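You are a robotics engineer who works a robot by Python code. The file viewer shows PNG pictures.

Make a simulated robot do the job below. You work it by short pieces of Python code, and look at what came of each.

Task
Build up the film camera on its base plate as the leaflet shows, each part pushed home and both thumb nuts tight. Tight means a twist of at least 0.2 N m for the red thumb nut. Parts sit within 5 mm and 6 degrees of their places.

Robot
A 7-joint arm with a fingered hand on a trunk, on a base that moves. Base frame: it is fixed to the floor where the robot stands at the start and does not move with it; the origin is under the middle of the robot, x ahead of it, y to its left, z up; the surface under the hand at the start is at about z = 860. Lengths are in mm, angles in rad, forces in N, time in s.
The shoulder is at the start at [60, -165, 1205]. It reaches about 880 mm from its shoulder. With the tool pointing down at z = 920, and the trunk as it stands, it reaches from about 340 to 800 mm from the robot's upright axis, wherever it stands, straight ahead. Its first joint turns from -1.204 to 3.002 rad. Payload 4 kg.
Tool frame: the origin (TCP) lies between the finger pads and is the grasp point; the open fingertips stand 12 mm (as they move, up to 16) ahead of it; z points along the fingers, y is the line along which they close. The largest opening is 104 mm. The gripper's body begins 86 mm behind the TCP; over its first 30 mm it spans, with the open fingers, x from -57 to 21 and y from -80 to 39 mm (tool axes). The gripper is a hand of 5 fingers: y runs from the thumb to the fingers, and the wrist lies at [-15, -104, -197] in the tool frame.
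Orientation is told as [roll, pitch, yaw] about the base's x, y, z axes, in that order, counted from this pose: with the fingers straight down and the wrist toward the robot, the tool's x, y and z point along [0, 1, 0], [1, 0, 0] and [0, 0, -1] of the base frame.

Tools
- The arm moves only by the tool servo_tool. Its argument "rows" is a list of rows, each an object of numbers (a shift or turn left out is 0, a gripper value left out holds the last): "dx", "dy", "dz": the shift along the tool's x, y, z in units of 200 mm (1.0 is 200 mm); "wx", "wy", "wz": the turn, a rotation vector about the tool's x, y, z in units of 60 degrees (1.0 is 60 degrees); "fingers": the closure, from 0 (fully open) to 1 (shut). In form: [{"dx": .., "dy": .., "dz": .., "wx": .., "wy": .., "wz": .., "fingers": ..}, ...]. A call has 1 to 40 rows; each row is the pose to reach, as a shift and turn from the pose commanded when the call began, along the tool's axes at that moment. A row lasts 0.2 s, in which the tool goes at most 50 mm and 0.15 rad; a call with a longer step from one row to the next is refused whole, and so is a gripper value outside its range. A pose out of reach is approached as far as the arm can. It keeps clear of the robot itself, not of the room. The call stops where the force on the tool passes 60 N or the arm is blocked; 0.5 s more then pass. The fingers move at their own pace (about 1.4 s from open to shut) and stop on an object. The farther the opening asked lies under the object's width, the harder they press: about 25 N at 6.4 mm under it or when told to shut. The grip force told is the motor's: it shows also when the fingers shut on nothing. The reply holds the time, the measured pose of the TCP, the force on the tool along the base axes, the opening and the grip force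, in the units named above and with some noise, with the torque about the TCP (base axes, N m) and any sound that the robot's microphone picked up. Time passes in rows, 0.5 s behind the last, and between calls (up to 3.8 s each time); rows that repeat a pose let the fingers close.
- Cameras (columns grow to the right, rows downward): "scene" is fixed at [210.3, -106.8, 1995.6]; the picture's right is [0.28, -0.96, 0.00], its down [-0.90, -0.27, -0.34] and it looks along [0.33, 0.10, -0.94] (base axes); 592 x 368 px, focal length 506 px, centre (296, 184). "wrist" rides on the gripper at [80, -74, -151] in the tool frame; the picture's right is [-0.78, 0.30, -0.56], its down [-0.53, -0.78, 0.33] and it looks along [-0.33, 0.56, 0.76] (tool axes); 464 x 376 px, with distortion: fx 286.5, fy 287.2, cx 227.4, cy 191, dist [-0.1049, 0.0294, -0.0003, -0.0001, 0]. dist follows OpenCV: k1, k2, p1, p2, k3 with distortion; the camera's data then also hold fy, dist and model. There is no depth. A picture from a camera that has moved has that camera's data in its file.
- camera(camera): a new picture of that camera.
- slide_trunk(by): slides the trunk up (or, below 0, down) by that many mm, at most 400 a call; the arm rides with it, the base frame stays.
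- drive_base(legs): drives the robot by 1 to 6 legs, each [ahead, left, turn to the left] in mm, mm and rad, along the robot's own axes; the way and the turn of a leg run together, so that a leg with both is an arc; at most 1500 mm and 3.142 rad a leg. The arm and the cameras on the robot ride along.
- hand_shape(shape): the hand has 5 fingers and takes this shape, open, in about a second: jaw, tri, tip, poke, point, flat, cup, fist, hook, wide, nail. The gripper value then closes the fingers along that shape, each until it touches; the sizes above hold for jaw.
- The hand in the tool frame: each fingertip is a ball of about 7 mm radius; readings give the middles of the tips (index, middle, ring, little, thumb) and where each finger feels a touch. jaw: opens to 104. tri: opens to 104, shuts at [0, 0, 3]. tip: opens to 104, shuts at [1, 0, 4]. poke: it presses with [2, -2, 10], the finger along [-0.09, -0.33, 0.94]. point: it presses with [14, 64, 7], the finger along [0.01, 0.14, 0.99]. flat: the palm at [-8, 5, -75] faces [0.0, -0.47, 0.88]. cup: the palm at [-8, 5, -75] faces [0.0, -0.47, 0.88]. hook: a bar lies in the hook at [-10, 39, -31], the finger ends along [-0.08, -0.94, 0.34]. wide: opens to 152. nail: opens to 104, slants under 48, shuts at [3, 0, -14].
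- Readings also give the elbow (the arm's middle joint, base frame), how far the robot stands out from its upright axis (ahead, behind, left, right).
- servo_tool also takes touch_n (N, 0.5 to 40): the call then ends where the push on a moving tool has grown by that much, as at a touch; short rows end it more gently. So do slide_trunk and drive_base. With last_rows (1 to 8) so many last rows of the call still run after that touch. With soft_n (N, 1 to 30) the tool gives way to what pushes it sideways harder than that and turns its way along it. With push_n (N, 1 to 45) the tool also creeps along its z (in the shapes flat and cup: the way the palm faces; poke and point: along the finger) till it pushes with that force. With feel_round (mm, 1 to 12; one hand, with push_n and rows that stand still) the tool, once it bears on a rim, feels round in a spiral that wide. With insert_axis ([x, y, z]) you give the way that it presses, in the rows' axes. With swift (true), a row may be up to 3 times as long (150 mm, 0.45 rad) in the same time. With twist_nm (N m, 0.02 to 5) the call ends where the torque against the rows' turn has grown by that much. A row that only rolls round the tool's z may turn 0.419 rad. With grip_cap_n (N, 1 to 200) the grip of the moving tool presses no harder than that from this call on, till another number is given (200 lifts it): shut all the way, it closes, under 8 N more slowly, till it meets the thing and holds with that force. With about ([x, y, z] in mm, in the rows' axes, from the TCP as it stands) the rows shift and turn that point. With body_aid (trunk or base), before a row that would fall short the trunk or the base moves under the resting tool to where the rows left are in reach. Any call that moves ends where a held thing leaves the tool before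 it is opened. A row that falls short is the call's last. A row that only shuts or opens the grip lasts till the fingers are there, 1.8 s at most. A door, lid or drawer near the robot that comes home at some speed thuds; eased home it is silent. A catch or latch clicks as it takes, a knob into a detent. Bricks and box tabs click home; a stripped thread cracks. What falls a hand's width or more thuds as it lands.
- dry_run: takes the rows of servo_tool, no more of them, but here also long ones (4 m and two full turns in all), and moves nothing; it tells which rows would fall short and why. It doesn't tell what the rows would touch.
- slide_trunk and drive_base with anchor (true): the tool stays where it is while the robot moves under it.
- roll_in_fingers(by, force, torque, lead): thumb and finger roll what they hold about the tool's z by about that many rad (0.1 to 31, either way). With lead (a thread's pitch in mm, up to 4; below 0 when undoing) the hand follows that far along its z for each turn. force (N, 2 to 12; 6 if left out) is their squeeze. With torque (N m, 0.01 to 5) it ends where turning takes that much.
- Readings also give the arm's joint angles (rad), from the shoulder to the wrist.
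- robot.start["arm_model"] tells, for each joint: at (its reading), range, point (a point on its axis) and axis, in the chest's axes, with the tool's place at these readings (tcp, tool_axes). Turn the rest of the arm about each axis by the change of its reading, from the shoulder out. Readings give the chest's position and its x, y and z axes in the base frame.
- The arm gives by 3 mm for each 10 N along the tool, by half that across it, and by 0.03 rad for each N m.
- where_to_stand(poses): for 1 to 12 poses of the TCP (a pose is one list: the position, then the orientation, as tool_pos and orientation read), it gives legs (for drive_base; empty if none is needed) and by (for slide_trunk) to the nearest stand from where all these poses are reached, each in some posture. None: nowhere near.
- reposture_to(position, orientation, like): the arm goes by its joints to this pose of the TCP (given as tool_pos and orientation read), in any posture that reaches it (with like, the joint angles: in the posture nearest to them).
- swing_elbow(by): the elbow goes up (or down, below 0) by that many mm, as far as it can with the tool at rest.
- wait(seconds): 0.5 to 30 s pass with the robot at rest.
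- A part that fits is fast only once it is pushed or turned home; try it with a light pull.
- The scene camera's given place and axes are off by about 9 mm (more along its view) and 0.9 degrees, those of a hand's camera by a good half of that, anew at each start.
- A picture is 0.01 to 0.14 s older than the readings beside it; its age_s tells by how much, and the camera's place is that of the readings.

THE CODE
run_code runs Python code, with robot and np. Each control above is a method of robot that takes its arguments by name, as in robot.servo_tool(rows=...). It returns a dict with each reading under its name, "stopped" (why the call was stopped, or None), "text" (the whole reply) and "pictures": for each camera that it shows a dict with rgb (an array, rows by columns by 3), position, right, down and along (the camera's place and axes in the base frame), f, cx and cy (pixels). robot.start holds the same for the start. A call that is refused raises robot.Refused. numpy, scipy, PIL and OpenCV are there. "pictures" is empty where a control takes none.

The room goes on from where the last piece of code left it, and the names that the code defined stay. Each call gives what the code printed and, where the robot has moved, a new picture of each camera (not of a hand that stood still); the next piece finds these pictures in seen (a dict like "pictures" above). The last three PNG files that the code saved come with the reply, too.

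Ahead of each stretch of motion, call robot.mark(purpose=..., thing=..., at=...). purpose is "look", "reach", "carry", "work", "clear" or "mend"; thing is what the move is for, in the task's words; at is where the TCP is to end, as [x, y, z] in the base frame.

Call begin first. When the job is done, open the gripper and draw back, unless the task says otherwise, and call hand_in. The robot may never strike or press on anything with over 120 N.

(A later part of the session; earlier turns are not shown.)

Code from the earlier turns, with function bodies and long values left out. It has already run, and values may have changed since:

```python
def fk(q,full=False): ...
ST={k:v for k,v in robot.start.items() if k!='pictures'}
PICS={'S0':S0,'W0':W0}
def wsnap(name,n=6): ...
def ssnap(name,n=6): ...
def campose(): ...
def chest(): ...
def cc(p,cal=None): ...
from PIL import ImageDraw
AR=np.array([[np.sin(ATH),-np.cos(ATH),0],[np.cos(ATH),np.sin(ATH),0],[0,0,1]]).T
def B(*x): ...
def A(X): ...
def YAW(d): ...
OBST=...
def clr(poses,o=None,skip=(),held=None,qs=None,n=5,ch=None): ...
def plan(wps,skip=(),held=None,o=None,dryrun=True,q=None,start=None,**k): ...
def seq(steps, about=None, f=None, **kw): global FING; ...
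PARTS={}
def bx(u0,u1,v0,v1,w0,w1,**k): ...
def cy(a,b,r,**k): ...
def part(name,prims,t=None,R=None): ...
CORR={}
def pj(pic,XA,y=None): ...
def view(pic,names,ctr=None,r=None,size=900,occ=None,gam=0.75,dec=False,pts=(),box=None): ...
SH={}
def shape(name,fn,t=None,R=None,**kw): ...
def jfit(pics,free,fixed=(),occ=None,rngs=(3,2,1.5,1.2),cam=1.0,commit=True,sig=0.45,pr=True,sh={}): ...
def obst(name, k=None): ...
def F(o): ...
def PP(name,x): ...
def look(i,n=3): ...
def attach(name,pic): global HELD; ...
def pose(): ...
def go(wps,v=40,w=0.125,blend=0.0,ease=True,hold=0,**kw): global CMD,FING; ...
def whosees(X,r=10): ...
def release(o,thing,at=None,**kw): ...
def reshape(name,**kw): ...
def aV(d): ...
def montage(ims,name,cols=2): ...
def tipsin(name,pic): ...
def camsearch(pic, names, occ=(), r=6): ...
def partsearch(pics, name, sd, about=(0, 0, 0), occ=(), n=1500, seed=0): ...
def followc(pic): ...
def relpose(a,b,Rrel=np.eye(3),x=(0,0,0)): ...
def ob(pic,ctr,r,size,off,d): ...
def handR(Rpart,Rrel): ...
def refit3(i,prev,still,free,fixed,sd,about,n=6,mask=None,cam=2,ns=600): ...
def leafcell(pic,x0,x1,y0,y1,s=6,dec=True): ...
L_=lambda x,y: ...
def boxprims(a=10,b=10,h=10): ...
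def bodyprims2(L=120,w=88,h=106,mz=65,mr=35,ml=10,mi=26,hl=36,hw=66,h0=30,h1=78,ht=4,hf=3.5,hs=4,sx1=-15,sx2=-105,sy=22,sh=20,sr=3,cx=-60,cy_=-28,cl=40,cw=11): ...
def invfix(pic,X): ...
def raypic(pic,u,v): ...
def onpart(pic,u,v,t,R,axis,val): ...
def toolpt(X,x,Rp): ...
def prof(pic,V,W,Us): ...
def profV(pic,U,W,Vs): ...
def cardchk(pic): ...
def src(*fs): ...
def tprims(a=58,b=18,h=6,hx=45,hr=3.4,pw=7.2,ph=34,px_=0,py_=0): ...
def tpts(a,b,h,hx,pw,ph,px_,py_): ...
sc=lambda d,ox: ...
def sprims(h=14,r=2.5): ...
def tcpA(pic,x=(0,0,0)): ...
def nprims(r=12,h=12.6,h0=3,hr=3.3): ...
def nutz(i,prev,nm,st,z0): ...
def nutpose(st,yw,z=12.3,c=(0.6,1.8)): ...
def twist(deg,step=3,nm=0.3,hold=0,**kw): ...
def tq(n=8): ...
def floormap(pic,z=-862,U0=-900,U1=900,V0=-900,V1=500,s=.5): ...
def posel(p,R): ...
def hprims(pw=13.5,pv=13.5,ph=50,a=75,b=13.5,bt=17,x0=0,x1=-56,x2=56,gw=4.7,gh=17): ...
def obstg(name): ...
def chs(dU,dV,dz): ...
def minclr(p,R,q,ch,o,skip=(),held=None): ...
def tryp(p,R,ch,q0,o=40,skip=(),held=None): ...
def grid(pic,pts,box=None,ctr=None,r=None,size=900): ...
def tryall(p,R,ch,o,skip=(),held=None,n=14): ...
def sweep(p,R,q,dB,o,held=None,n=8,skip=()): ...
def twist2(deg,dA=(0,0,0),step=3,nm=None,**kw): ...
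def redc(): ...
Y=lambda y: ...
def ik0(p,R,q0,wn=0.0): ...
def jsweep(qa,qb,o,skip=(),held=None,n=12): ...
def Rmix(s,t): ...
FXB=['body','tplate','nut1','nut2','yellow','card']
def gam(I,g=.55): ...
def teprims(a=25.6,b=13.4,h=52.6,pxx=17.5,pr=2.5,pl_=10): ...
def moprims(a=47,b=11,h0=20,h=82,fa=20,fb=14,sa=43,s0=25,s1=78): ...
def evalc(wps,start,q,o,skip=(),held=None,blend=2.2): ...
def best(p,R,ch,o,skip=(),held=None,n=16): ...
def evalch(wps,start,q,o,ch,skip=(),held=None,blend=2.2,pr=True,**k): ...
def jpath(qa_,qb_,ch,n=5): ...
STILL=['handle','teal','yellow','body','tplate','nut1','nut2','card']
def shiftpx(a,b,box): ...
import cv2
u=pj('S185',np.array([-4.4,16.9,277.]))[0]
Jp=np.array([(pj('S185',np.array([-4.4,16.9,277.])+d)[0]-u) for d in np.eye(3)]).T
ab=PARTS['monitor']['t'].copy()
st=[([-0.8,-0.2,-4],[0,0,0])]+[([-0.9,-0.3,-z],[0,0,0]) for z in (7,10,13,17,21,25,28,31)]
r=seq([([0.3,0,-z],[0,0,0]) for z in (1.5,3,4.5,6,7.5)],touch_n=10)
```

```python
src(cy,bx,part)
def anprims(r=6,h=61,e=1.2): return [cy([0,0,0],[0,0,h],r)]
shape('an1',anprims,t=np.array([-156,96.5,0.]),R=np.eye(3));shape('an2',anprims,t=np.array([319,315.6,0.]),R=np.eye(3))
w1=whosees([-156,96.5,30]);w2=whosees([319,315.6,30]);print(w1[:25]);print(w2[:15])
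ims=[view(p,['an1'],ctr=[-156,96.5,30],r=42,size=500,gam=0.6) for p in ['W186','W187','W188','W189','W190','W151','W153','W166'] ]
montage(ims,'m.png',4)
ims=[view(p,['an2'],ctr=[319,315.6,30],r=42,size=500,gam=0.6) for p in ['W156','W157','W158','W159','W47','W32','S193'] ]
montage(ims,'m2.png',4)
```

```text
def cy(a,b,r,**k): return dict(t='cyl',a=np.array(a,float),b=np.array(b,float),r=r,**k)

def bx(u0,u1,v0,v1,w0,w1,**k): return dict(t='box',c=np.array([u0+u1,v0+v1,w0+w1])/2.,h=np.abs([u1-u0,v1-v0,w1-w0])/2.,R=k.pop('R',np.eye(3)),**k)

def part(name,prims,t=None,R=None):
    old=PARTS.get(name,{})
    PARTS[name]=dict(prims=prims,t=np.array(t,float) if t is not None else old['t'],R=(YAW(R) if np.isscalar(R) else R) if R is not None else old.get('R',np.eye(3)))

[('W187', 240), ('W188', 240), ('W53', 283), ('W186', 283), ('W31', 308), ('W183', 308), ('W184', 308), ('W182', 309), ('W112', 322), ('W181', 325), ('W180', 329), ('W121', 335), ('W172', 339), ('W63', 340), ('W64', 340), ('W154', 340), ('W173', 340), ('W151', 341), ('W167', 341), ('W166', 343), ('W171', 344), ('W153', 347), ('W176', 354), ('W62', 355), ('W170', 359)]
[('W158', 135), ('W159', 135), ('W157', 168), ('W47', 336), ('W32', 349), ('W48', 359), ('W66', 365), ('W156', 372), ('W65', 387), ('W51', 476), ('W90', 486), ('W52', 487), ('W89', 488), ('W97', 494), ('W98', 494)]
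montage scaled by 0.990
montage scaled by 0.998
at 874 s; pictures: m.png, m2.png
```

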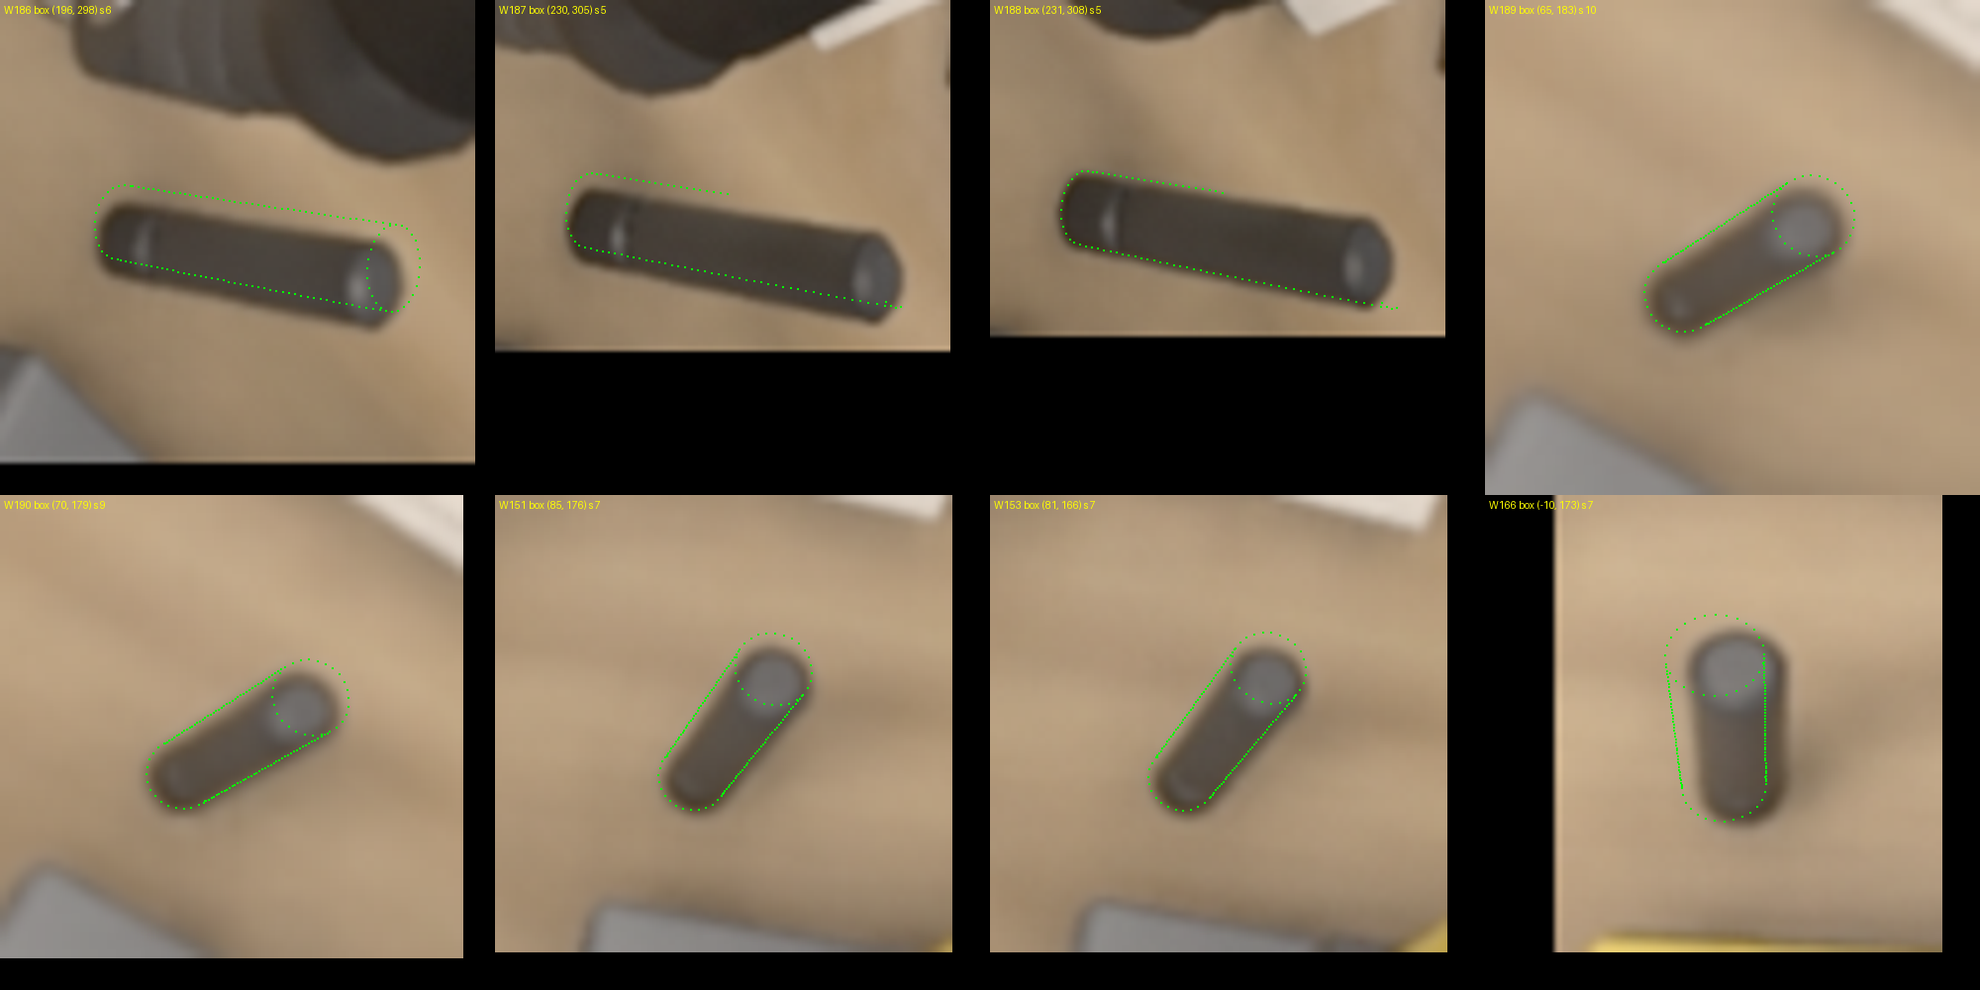

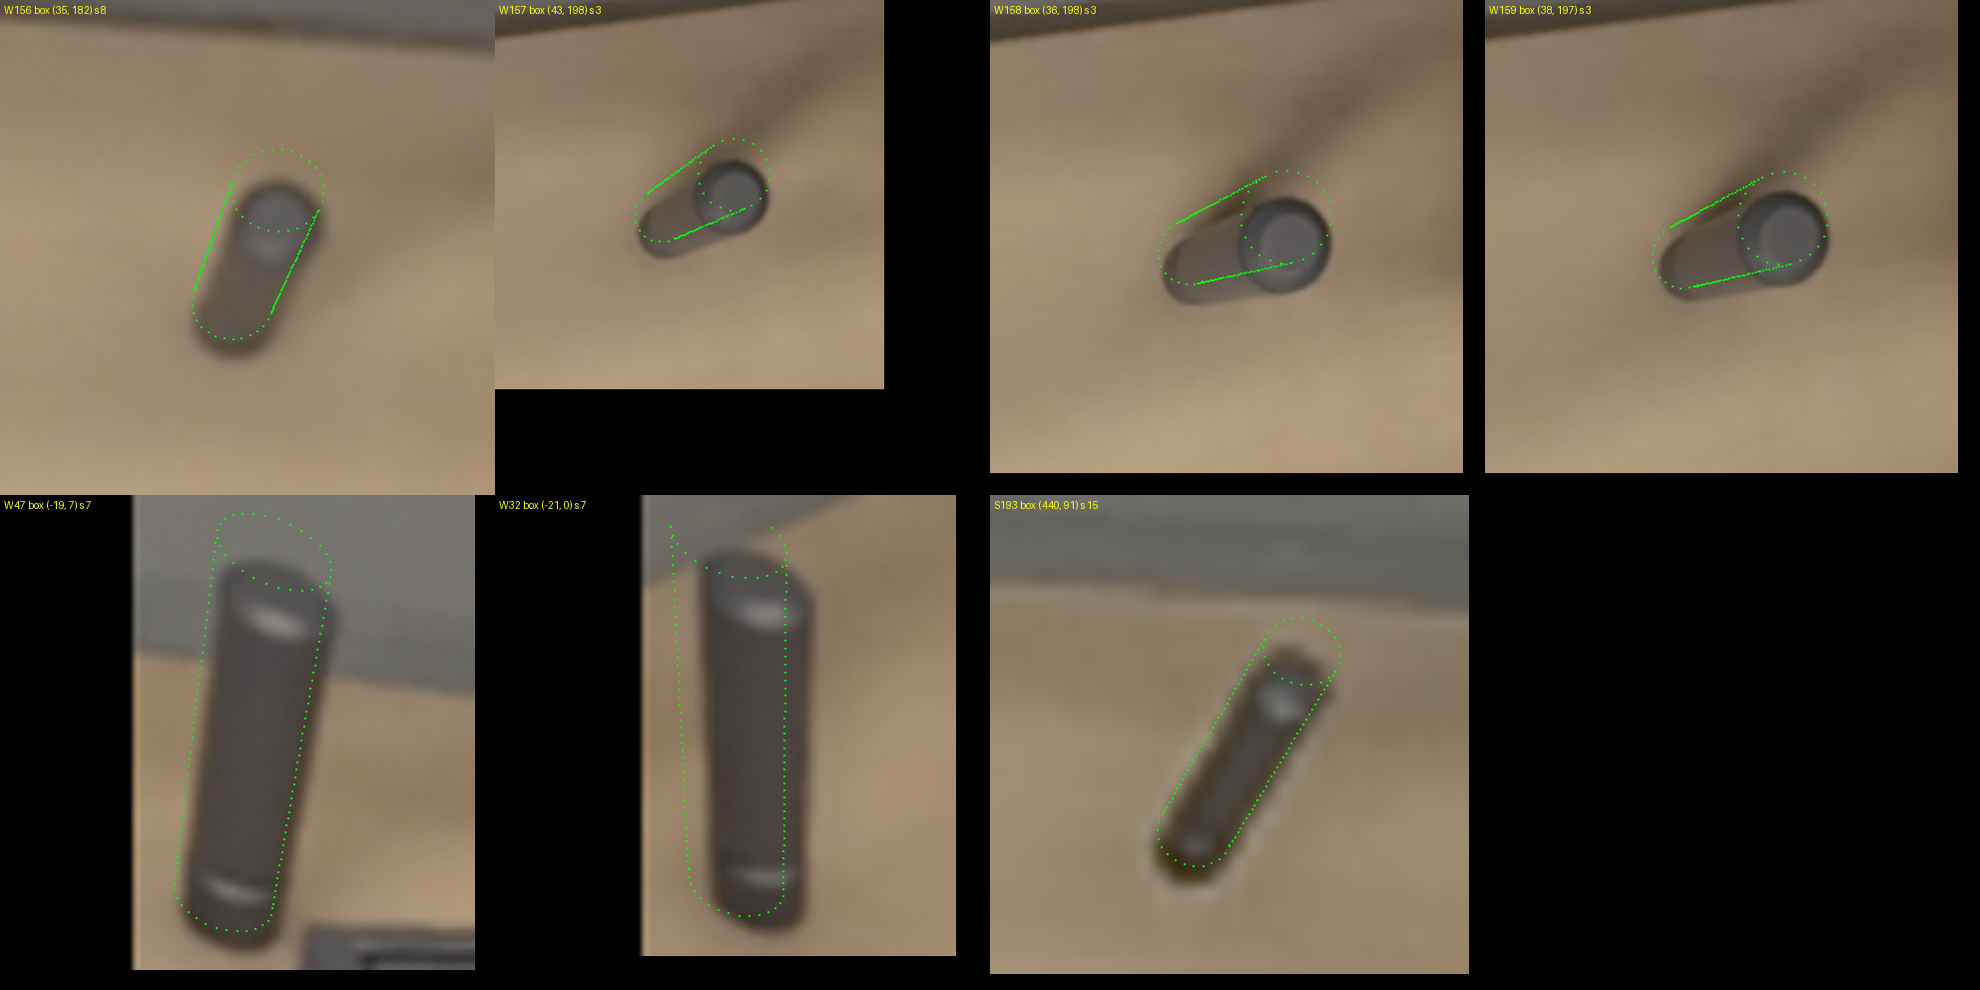

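```python
def anprims(r=6,h=58.5): return [cy([0,0,0],[0,0,h],r)]
shape('an1',anprims,t=np.array([-156.5,94.8,0.]),R=np.eye(3));shape('an2',anprims,t=np.array([319.3,313,0.]),R=np.eye(3))
keepC={k:CORR[k].copy() for k in CORR}
jfit(['W186','W187','W189','W190','W151','W153'],{'an1':[2,2,.01,.01,.01,.01]},fixed=['base'],occ=['yellow','body'],cam=1.5,sh={'an1':dict(r=.5,h=2)})
reshape('an2',**SH['an1'][1])
jfit(['W156','W157','W158','W47','S193','S185'],{'an2':[3,3,.01,.01,.01,.01]},fixed=[],cam=1.5,sh={'an2':dict(r=.5,h=2)})
ims=[view(p,['an1'],ctr=[-156,96.5,30],r=42,size=500,gam=0.6) for p in ['W186','W187','W189','W151'] ]+[view(p,['an2'],ctr=[319,315.6,30],r=42,size=500,gam=0.6) for p in ['W156','W158','W47','S193'] ]
montage(ims,'m.png',4)
for k in keepC: CORR[k]=keepC[k]
```

```text
an1 t [-155.7, 95.74, -0.0] rot [0.0, 0.0, 0.0] sd [0.13, 0.18, 0.01, 0.01, 0.01, 0.01]
  shape an1 {'r': (6.1, 0.0), 'h': (56.8, 0.3)}
   [('W186', 'an1', 49, 0.09), ('W186', 'base', 11, 0.21), ('W187', 'an1', 37, 0.07), ('W189', 'an1', 32, 0.07), ('W189', 'base', 163, 0.44), ('W190', 'an1', 33, 0.07), ('W190', 'base', 166, 0.4), ('W151', 'an1', 40, 0.08), ('W151', 'base', 130, 0.22), ('W153', 'an1', 40, 0.05), ('W153', 'base', 127, 0.25)]
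   cam {'W186': [-0.39, 0.15, 0.23, -0.01, 0.08, 0.13], 'W187': [-0.21, -0.06, -0.08, 0.02, 0.05, 0.01], 'W189': [-0.13, 0.21, -0.07, 0.14, 0.05, -0.45], 'W190': [-0.32, -0.61, -0.33, 0.3, 0.01, -0.68], 'W151': [0.2, -0.78, 2.02, -0.21, 0.03, -0.16], 'W153': [0.45, 0.42, -0.81, 0.22, 0.26, -0.25]}
an2 t [319.45, 312.78, 0.0] rot [0.0, -0.0, 0.0] sd [0.54, 0.6, 0.01, 0.01, 0.01, 0.01]
  shape an2 {'r': (6.3, 0.0), 'h': (56.6, 0.4)}
   [('W156', 'an2', 38, 0.19), ('W157', 'an2', 72, 0.1), ('W158', 'an2', 87, 0.13), ('W47', 'an2', 43, 0.11), ('S193', 'an2', 25, 0.13), ('S185', 'an2', 25, 0.12)]
   cam {'W156': [0.44, 0.06, -0.38, 0.09, -0.14, -0.05], 'W157': [-0.98, -0.39, -0.09, -0.03, -0.02, -0.01], 'W158': [0.21, 0.15, 1.91, -0.07, -0.27, 0.01], 'W47': [0.24, 0.0, -0.06, -0.1, 0.02, -0.06], 'S193': [-1.67, -0.7, -1.2, 0.0, -0.0, -0.0], 'S185': [-1.67, -0.72, -1.23, 0.0, -0.0, -0.0]}
montage scaled by 0.990
at 874 s; pictures: m.png
```

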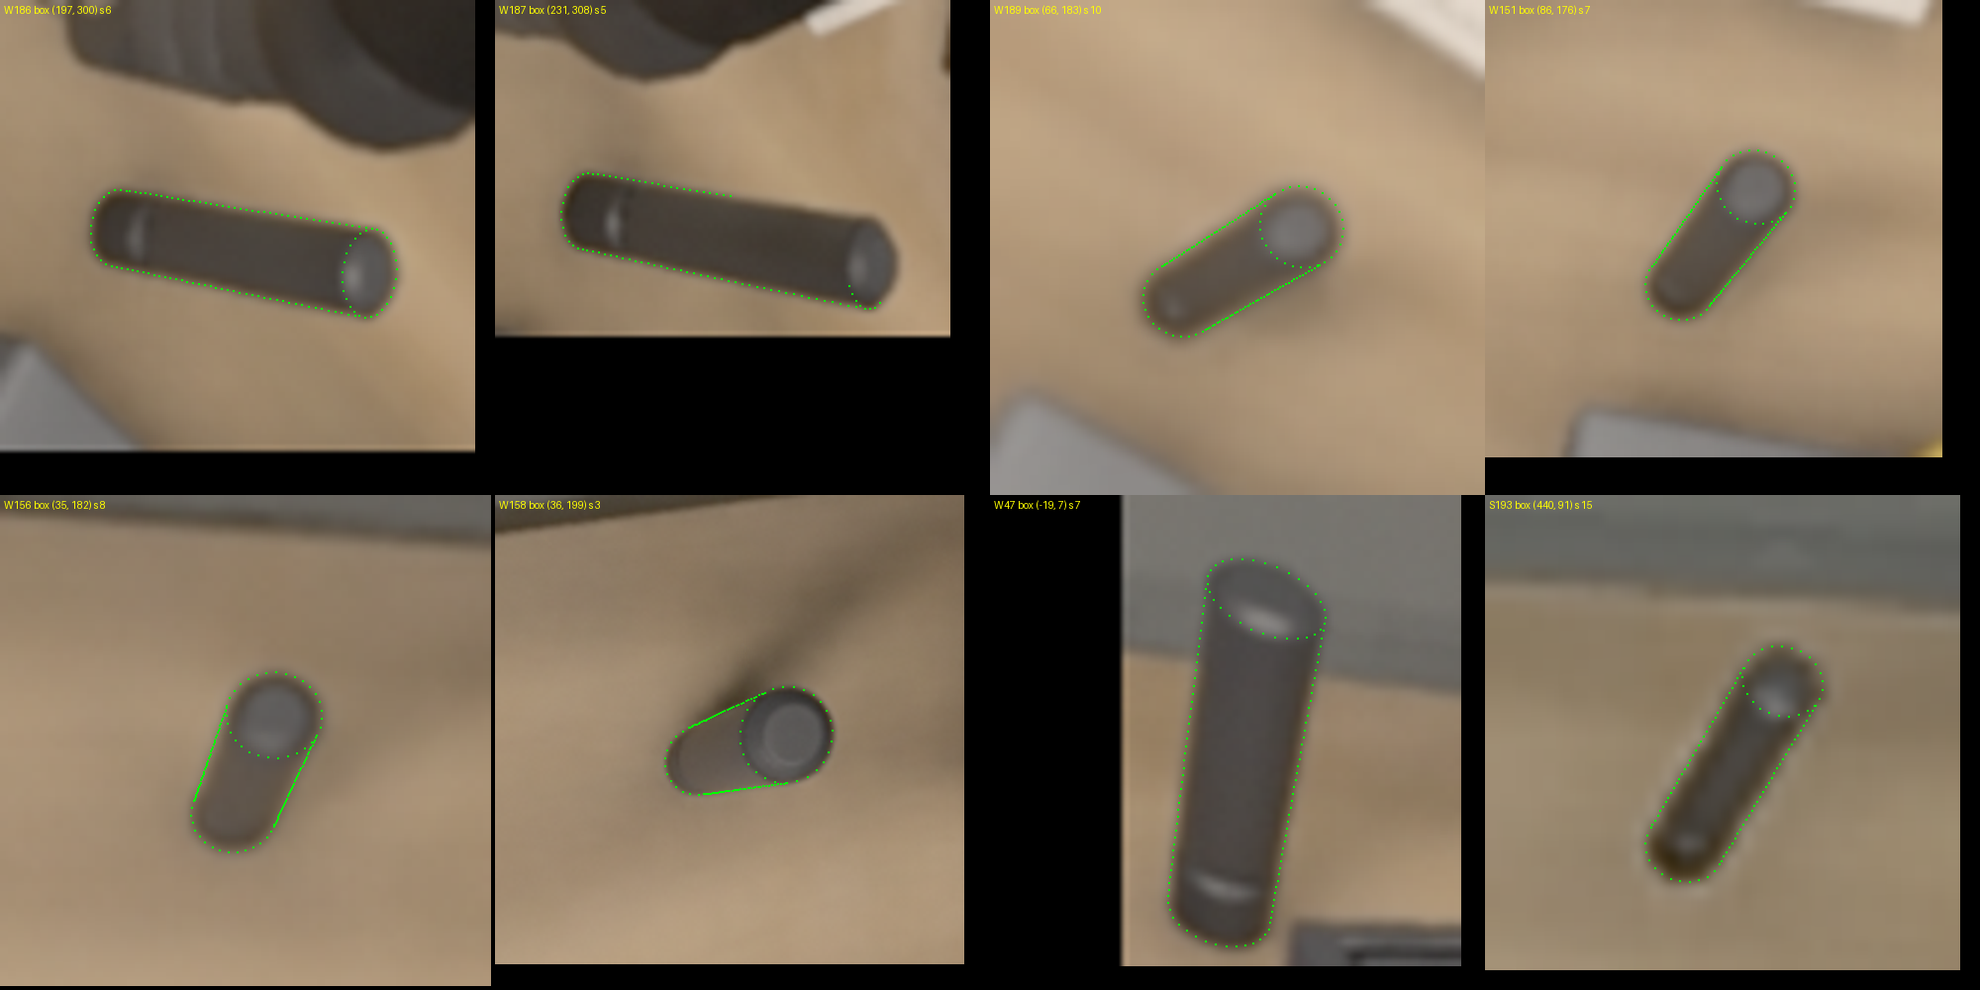

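```python
PARTS['teal']['t']=np.array([-114.6,18.6,262.3]);PARTS['monitor']['t']=np.array([-4.9,17.8,261.]);PARTS['monitor']['R']=YAW(-0.6)
obst('teal');obst('handle');obst('monitor');print(OBST['ant1'],OBST['ant2'])
a1=PARTS['an1']['t'].copy();a2=PARTS['an2']['t'].copy();gA=np.array([0,0,41.5])
ch=chest()
for yaw in (-120,-100,-80,-60):
  for lv in (0,-15):
    R=handR(YAW(yaw),aV(lv));print(yaw,lv,best(B(a1+gA),R,ch,26,['ant1','table'],n=12))
```

```text
[-156.   96.    0.   12.   12.    0.   61.] [319.  315.1   0.   12.   12.    0.   61. ]
-120 0 []
-120 -15 []
-100 0 [([1.1, -0.02, -1.55, 0.48, 0.85, -1.63, 2.37], 0.38, (0, 'body#3', 16), [-126.0, -162.0, 368.0]), ([1.19, -0.03, -1.95, 0.48, -1.9, 1.54, -0.72], 0.37, (0, 'body#3', 16), [-131.0, -152.0, 389.0])]
-100 -15 []
-80 0 [([1.26, 0.11, -2.02, 0.85, -2.01, 1.43, -0.78], 0.52, (-1, 'body#0', 16), [-79.0, -144.0, 409.0]), ([1.08, 0.16, -1.56, 0.85, 0.71, -1.59, 2.25], 0.42, (-1, 'body#0', 16), [-67.0, -166.0, 360.0])]
-80 -15 []
-60 0 [([1.04, 0.29, -1.54, 1.08, 0.55, -1.49, 2.04], 0.51, (0, 'yellow#0', 23), [-24.0, -179.0, 352.0]), ([0.76, 0.19, -0.96, 1.08, 0.07, -1.59, 1.75], 0.42, (0, 'yellow#0', 23), [-50.0, -225.0, 283.0])]
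-60 -15 [([0.93, 0.05, -1.12, 0.72, 0.23, -1.64, 1.62], 0.37, (26, 'teal#0', 32), [-101.0, -186.0, 324.0]), ([0.73, -0.23, -0.13, 0.71, 2.37, 1.54, -1.87], 0.17, (27, 'plate', 17), [-180.0, -230.0, 288.0])]
at 874 s; pictures: none, as the robot has not moved
```

```python
pinL=PP('teal',[-17.8,0,53.5]);pinR=PP('teal',[17.8,0,53.5]);print(pinL,pinR)
qh=np.array([0.95,0.1,-1.2,0.8,0.25,-1.5,1.6])
for lv in (-8,-12,-16,-20):
  for yaw in (-70,-60,-50,-40):
    R=handR(YAW(yaw),aV(lv));x=tryp(B(a1+gA),R,ch,qh,26,['ant1','table'])
    print(lv,yaw,None if x is None else (x[0].round(2).tolist(),round(x[1].min(),2),(int(x[2][0]),)+x[2][1:],x[3].round().tolist()))
qh2=np.array([1.3,0.87,-1.25,2.05,0.83,-1.59,1.03])
for lv in (-12,-16):
  for yaw in (-20,0,20,40,60):
    R=handR(YAW(yaw),aV(lv));x=tryp(B(pinL+gA),R,ch,qh2,20,['table'])
    print('place',lv,yaw,None if x is None else (x[0].round(2).tolist(),round(x[1].min(),2),(int(x[2][0]),)+x[2][1:],x[3].round().tolist()))
```

```text
[-132.83   18.82  315.65] [-97.23  18.46 315.94]
-8 -70 ([0.93, 0.09, -1.14, 0.77, 0.29, -1.66, 1.84], np.float64(0.35), (14, 'body#0', 16), [-89.0, -187.0, 323.0])
-8 -60 ([0.9, 0.16, -1.17, 0.91, 0.28, -1.62, 1.75], np.float64(0.39), (14, 'teal#0', 32), [-65.0, -194.0, 317.0])
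-8 -50 ([0.88, 0.22, -1.2, 1.03, 0.27, -1.56, 1.64], np.float64(0.45), (10, 'yellow#0', 23), [-43.0, -201.0, 313.0])
-8 -40 ([0.87, 0.29, -1.23, 1.13, 0.26, -1.48, 1.54], np.float64(0.53), (4, 'yellow#0', 23), [-22.0, -207.0, 312.0])
-12 -70 ([0.97, 0.02, -1.14, 0.64, 0.31, -1.65, 1.78], np.float64(0.36), (19, 'body#0', 15), [-110.0, -180.0, 334.0])
-12 -60 ([0.93, 0.11, -1.19, 0.81, 0.3, -1.63, 1.69], np.float64(0.38), (19, 'teal#0', 32), [-83.0, -187.0, 324.0])
-12 -50 ([0.91, 0.18, -1.22, 0.94, 0.28, -1.58, 1.6], np.float64(0.43), (15, 'teal#0', 32), [-59.0, -194.0, 318.0])
-12 -40 ([0.89, 0.24, -1.25, 1.06, 0.27, -1.51, 1.5], np.float64(0.49), (12, 'yellow#0', 23), [-37.0, -200.0, 315.0])
-16 -70 ([1.01, -0.06, -1.15, 0.45, 0.33, -1.62, 1.71], np.float64(0.34), (24, 'body#0', 15), [-139.0, -174.0, 348.0])
-16 -60 ([0.96, 0.04, -1.2, 0.68, 0.31, -1.63, 1.63], np.float64(0.38), (26, 'teal#0', 31), [-104.0, -181.0, 332.0])
-16 -50 ([0.94, 0.12, -1.23, 0.85, 0.29, -1.6, 1.55], np.float64(0.41), (20, 'teal#0', 32), [-77.0, -187.0, 324.0])
-16 -40 ([0.91, 0.2, -1.26, 0.98, 0.28, -1.54, 1.45], np.float64(0.46), (17, 'teal#0', 32), [-52.0, -194.0, 320.0])
-20 -70 None
-20 -60 ([1.0, -0.04, -1.2, 0.51, 0.32, -1.61, 1.57], np.float64(0.36), (27, 'plate', 17), [-131.0, -176.0, 343.0])
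-20 -50 ([0.96, 0.06, -1.25, 0.73, 0.3, -1.6, 1.5], np.float64(0.4), (25, 'plate', 17), [-97.0, -182.0, 331.0])
-20 -40 ([0.94, 0.15, -1.28, 0.89, 0.28, -1.56, 1.41], np.float64(0.44), (22, 'teal#0', 32), [-70.0, -188.0, 324.0])
place -12 -20 ([1.55, 0.69, -1.44, 1.94, 0.93, -1.84, 1.39], np.float64(0.16), (22, 'teal#1', 0), [102.0, -190.0, 517.0])
place -12 0 ([1.47, 0.8, -1.34, 2.02, 0.9, -1.65, 1.06], np.float64(0.36), (22, 'teal#1', 0), [130.0, -214.0, 499.0])
place -12 20 ([1.4, 0.9, -1.26, 2.04, 0.98, -1.43, 0.7], np.float64(0.47), (22, 'teal#1', 0), [154.0, -239.0, 489.0])
place -12 40 ([1.37, 0.97, -1.22, 2.01, 1.17, -1.22, 0.28], np.float64(0.5), (22, 'teal#1', 0), [170.0, -259.0, 486.0])
place -12 60 ([1.36, 1.0, -1.21, 1.92, 1.45, -1.12, -0.21], np.float64(0.6), (22, 'teal#1', 0), [176.0, -267.0, 486.0])
place -16 -20 ([1.58, 0.66, -1.49, 1.91, 0.93, -1.88, 1.38], np.float64(0.13), (22, 'teal#1', 0), [91.0, -183.0, 525.0])
place -16 0 ([1.5, 0.76, -1.39, 2.01, 0.88, -1.7, 1.05], np.float64(0.31), (21, 'teal#1', 0), [121.0, -206.0, 505.0])
place -16 20 ([1.43, 0.87, -1.3, 2.06, 0.93, -1.47, 0.7], np.float64(0.45), (21, 'teal#1', 0), [148.0, -232.0, 492.0])
place -16 40 ([1.38, 0.96, -1.25, 2.04, 1.09, -1.24, 0.3], np.float64(0.47), (21, 'teal#1', 0), [168.0, -257.0, 488.0])
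place -16 60 ([1.37, 1.01, -1.23, 1.97, 1.37, -1.1, -0.18], np.float64(0.55), (22, 'teal#1', 0), [178.0, -270.0, 488.0])
at 874 s; pictures: none, as the robot has not moved
```

```python
HELD=None
pc,Rc_=campose()
release(39,'monitor',at=pc+AR@[0,0,40],grip_cap_n=8)
print(np.array(ST['force'])@AR,ST.get('touch'))
wsnap('W199',4);CORR['W199']=CORR['W198'].copy()
LV=-9;Rg=handR(YAW(-62),aV(LV));pg=B(a1+gA);pre=pg+AR@[-8,5,42]
pc,Rc_=campose()
wps=[(pc+AR@[0,0,42],Rc_,None,25),(B([-80,55,385]),handR(YAW(-15),aV(-3))),(B([-185,112,335]),handR(YAW(-50),aV(LV)),F(30)),(B([-182,114,160]),Rg),(pre,Rg,None,28)]
ps,qs=plan(wps,o=39,blend=2.0)
ps2,qs2=evalch([(pg,Rg)],(pre,Rg),qs[-1],28,chest(),skip=['ant1','table']);clr(ps2,o=28,qs=qs2,skip=['ant1'])
camsearch('W199',FXB,['monitor','teal','handle'],r=2)
montage([view('W199',['monitor']+STILL,box=(10,115,270,315),size=1300,dec=True)],'m.png',1)
```

```text
t 875.9 pos [531.5, -30.2, 1190.1] ori [-0.06 -0.63  9.63] F [0.2, -0.3, -0.1] T [0.02, 0.04, 0.0] open 38.5 grip 0.1 | stop: None 
  tips [[8.2, 26.0, 4.1], [-8.1, 25.9, 3.3], [-24.4, -7.2, -55.2], [-35.5, -8.9, -61.3], [0.1, -27.1, 2.9]]
[ 0.33  0.14 -0.1 ] None
rows 19 err 0.0 q [1.13, 0.19, -1.54, 0.96, 0.68, -1.64, 1.9] margin [1.54, 0.59, 1.02, 0.5, 1.82, 0.03, 1.1] elbowA [ -55.73 -158.29  377.79]
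clear: [('monitor#0', 2, 'row0', 's5'), ('teal#0', 10, 'row18', 's32'), ('ant1', 17, 'row18', 's5'), ('teal#1', 19, 'row18', 's32'), ('body#0', 26, 'row18', 's16')]
every row is in reach

    rows 4 err 0 q [1.08, 0.17, -1.56, 0.86, 0.65, -1.55, 1.91] mg [1.84, 0.57, 1.0, 0.83, 2.19, 0.38, 1.09] dqmax 0.03 el [-64.0, -166.0, 360.0] (10, 'teal#0', 32, 3) end (10, 'teal#0', 32)
clear: [('teal#0', 9, 'row2', 's32'), ('handle#1', 18, 'row3', 's32'), ('teal#1', 19, 'row0', 's32'), ('body#0', 21, 'row3', 's16'), ('body#3', 21, 'row3', 's22')]
camsearch W199 [ 0.3 -0.9  1.2  0.1  0.1 -0.4] score 6.17
at 876 s; pictures: scene, wrist, m.png
```

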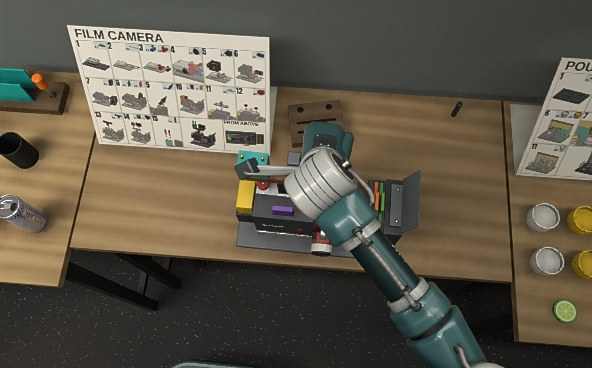

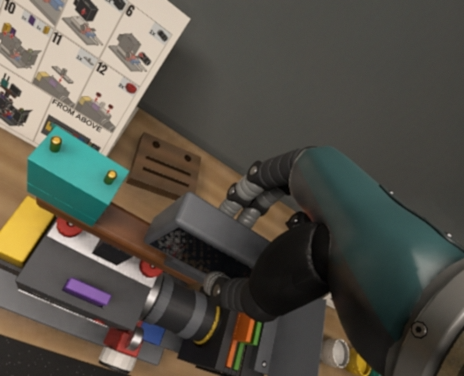

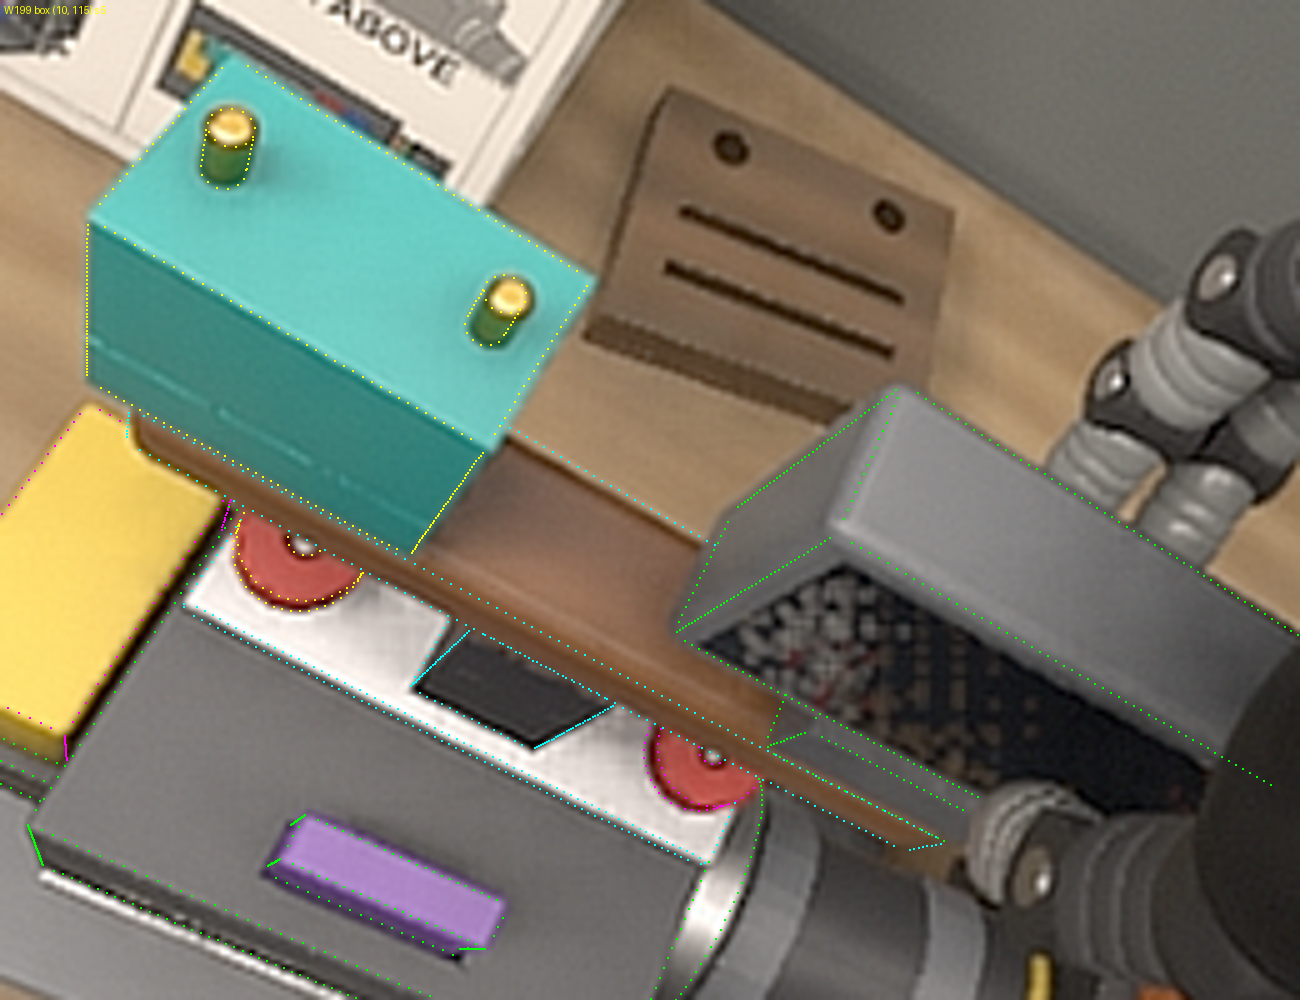

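```python
qn=np.array(ST['joint angles'])
for LV,yw in [(-9,-62),(-11,-62),(-11,-66),(-12,-58)]:
    Rg=handR(YAW(yw),aV(LV));pre=pg+AR@[-8,5,42];print('==',LV,yw)
    for nm,mid in [('a',[(B([-80,55,385]),handR(YAW(-5),aV(0))),(B([-200,115,345]),handR(YAW(-25),aV(-2)),F(30)),(B([-200,125,180]),handR(YAW(-45),aV(-7)))]),
                   ('b',[(B([-90,50,385]),handR(YAW(-5),aV(0))),(B([-215,100,335]),handR(YAW(-20),aV(-2)),F(30)),(B([-205,118,170]),handR(YAW(-48),aV(-7)))])]:
        wps=[(pc+AR@[0,0,42],Rc_,None,25)]+mid+[(pre,Rg,None,28)]
        ps,qs=evalch(wps,(pc,Rc_),qn,32,chest(),skip=['ant1','table','monitor#0'],blend=2.0)
    ps2,qs2=evalch([(pg,Rg)],(pre,Rg),qs[-1],28,chest(),skip=['ant1','table'])
```

```text
== -9 -62
    rows 18 err 0 q [1.08, 0.19, -1.43, 0.96, 0.57, -1.67, 1.86] mg [1.61, 0.59, 1.14, 0.5, 1.82, 0.25, 1.15] dqmax 0.13 el [-57.0, -165.0, 364.0] (11, 'teal#0', 32, 17) end (11, 'teal#0', 32)
    rows 18 err 0 q [1.08, 0.19, -1.43, 0.96, 0.57, -1.67, 1.86] mg [1.63, 0.59, 1.14, 0.5, 1.82, 0.26, 1.14] dqmax 0.12 el [-57.0, -165.0, 364.0] (11, 'teal#0', 32, 17) end (11, 'teal#0', 32)
    rows 4 err 0 q [1.03, 0.16, -1.45, 0.86, 0.55, -1.58, 1.87] mg [1.89, 0.56, 1.11, 0.83, 2.29, 0.35, 1.13] dqmax 0.03 el [-65.0, -173.0, 348.0] (11, 'teal#0', 32, 3) end (11, 'teal#0', 32)
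== -11 -62
    rows 18 err 0 q [1.09, 0.16, -1.43, 0.91, 0.58, -1.68, 1.82] mg [1.61, 0.56, 1.13, 0.5, 1.82, 0.25, 1.18] dqmax 0.13 el [-66.0, -163.0, 366.0] (12, 'teal#0', 31, 17) end (12, 'teal#0', 31)
    rows 18 err 0 q [1.09, 0.16, -1.43, 0.91, 0.59, -1.68, 1.82] mg [1.63, 0.56, 1.13, 0.5, 1.82, 0.26, 1.18] dqmax 0.12 el [-66.0, -163.0, 366.0] (12, 'teal#0', 31, 17) end (12, 'teal#0', 31)
    rows 4 err 0 q [1.04, 0.13, -1.46, 0.81, 0.57, -1.59, 1.83] mg [1.88, 0.54, 1.11, 0.77, 2.28, 0.34, 1.17] dqmax 0.04 el [-75.0, -171.0, 350.0] (12, 'teal#0', 31, 0) end (14, 'teal#0', 32)
== -11 -66
    rows 18 err 0 q [1.09, 0.13, -1.42, 0.85, 0.59, -1.7, 1.86] mg [1.61, 0.53, 1.15, 0.5, 1.82, 0.25, 1.14] dqmax 0.13 el [-75.0, -162.0, 366.0] (11, 'teal#0', 31, 17) end (11, 'teal#0', 31)
    rows 18 err 0 q [1.09, 0.13, -1.42, 0.85, 0.6, -1.7, 1.86] mg [1.63, 0.53, 1.15, 0.5, 1.82, 0.26, 1.14] dqmax 0.13 el [-75.0, -162.0, 367.0] (11, 'teal#0', 31, 17) end (11, 'teal#0', 31)
    rows 4 err 0 q [1.04, 0.1, -1.45, 0.75, 0.58, -1.6, 1.86] mg [1.88, 0.5, 1.12, 0.71, 2.27, 0.32, 1.14] dqmax 0.04 el [-85.0, -169.0, 351.0] (11, 'teal#0', 31, 0) end (17, 'teal#0', 31)
== -12 -58
    rows 18 err 0 q [1.09, 0.17, -1.45, 0.93, 0.58, -1.67, 1.77] mg [1.61, 0.57, 1.12, 0.5, 1.82, 0.25, 1.23] dqmax 0.13 el [-61.0, -163.0, 366.0] (13, 'teal#0', 31, 17) end (13, 'teal#0', 31)
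    rows 18 err 0 q [1.09, 0.17, -1.45, 0.93, 0.58, -1.67, 1.77] mg [1.63, 0.57, 1.12, 0.5, 1.82, 0.26, 1.23] dqmax 0.12 el [-61.0, -163.0, 366.0] (13, 'teal#0', 31, 17) end (13, 'teal#0', 31)
    rows 4 err 0 q [1.04, 0.15, -1.48, 0.84, 0.56, -1.57, 1.79] mg [1.88, 0.55, 1.09, 0.81, 2.28, 0.36, 1.22] dqmax 0.04 el [-70.0, -171.0, 350.0] (13, 'teal#0', 31, 0) end (13, 'teal#0', 32)
at 876 s; pictures: none, as the robot has not moved
```

```python
ssnap('S199',3);CORR['S199']=CORR['S193'].copy()
c,Rc=chest();q=np.array(ST['joint angles']);pts=c+fk(q,True)[2]@Rc.T
Pw=A(np.linspace(pts[3],pts[5],7));rr=[65,55,50,45,45,48,58]
box=(230,90,520,368);s=4
I=view('S199',[],box=box,size=1160);d=ImageDraw.Draw(I);cS=cc('S199')
for P_,r_ in zip(Pw,rr):
    u=pj('S199',P_)[0];rp=r_*cS['f']/((B(P_)-cS['position'])@cS['along'])
    a,b=(u[0]-box[0]+.5)*s,(u[1]-box[1]+.5)*s;d.ellipse([a-rp*s,b-rp*s,a+rp*s,b+rp*s],outline=(255,255,0))
I.save('m.png')
```

```text
at 876 s; pictures: m.png
```

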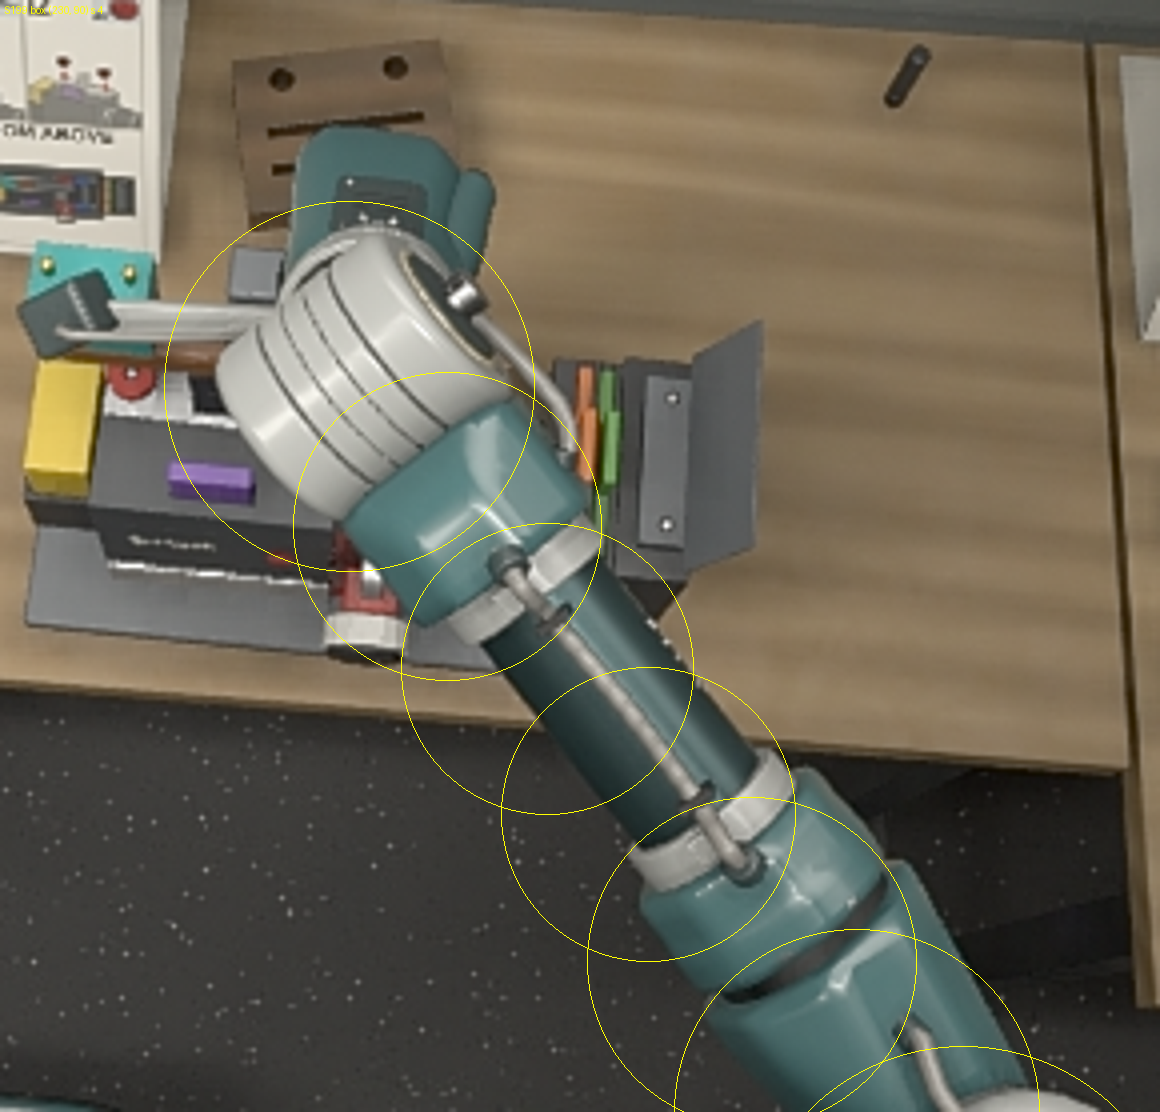

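```python
LV=-11;Rg=handR(YAW(-62),aV(LV));pre=pg+AR@[-8,5,42]
wps=[(pc+AR@[0,0,44],Rc_,None,22),(B([-90,50,388]),handR(YAW(-5),aV(0))),(B([-215,100,335]),handR(YAW(-20),aV(-2)),F(30)),(B([-205,118,170]),handR(YAW(-48),aV(-7))),(pre,Rg,None,28)]
ps,qs=plan(wps,o=39,blend=1.8)
robot.mark(purpose='reach',thing='first antenna',at=pg.round().tolist())
r=go(wps,blend=1.8);print('elbow',A(np.array(ST['elbow'])))
pics=look(200,5);CORR['S200']=CORR['S193'].copy();CORR['W200']=np.array([-1,0,0,0,0,0.])
camsearch('W200',['an1','base'],['body','yellow'],r=6)
montage([view('W200',['an1','base','yellow','body'],size=928),view('S200',['teal','monitor','handle'],box=(160,100,360,280),size=800)],'m.png',2)
```

```text
rows 18 err 0.0 q [1.09, 0.16, -1.43, 0.91, 0.59, -1.68, 1.83] margin [1.62, 0.56, 1.13, 0.5, 1.81, 0.26, 1.18] elbowA [ -65.82 -162.76  366.02]
clear: [('monitor#0', 2, 'row0', 's5'), ('teal#0', 11, 'row17', 's31'), ('ant1', 17, 'row17', 's5'), ('teal#1', 23, 'row17', 's32'), ('body#0', 29, 'row17', 's15')]
every row is in reach

t 879.9 pos [584.2, 140.2, 944.9] ori [-11.17   0.23 -50.31] F [-0.1, 0.5, -0.4] T [-0.03, 0.01, -0.01] open 29.6 grip 0.1 | stop: None 
  atA [-163.58   97.94   82.63] errA [ 0.12 -2.8  -0.87] [-0.19  0.11  0.45] FA [-0.51 -0.   -0.4 ] q [1.009, 0.159, -1.267, 0.944, 0.422, -1.735, 1.763]
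elbow [ -63.93 -174.53  343.4 ]
camsearch W200 [ 0.2 -1.2  1.5  0.   0.   0. ] score 3.70
at 880 s; pictures: scene, wrist, m.png
```

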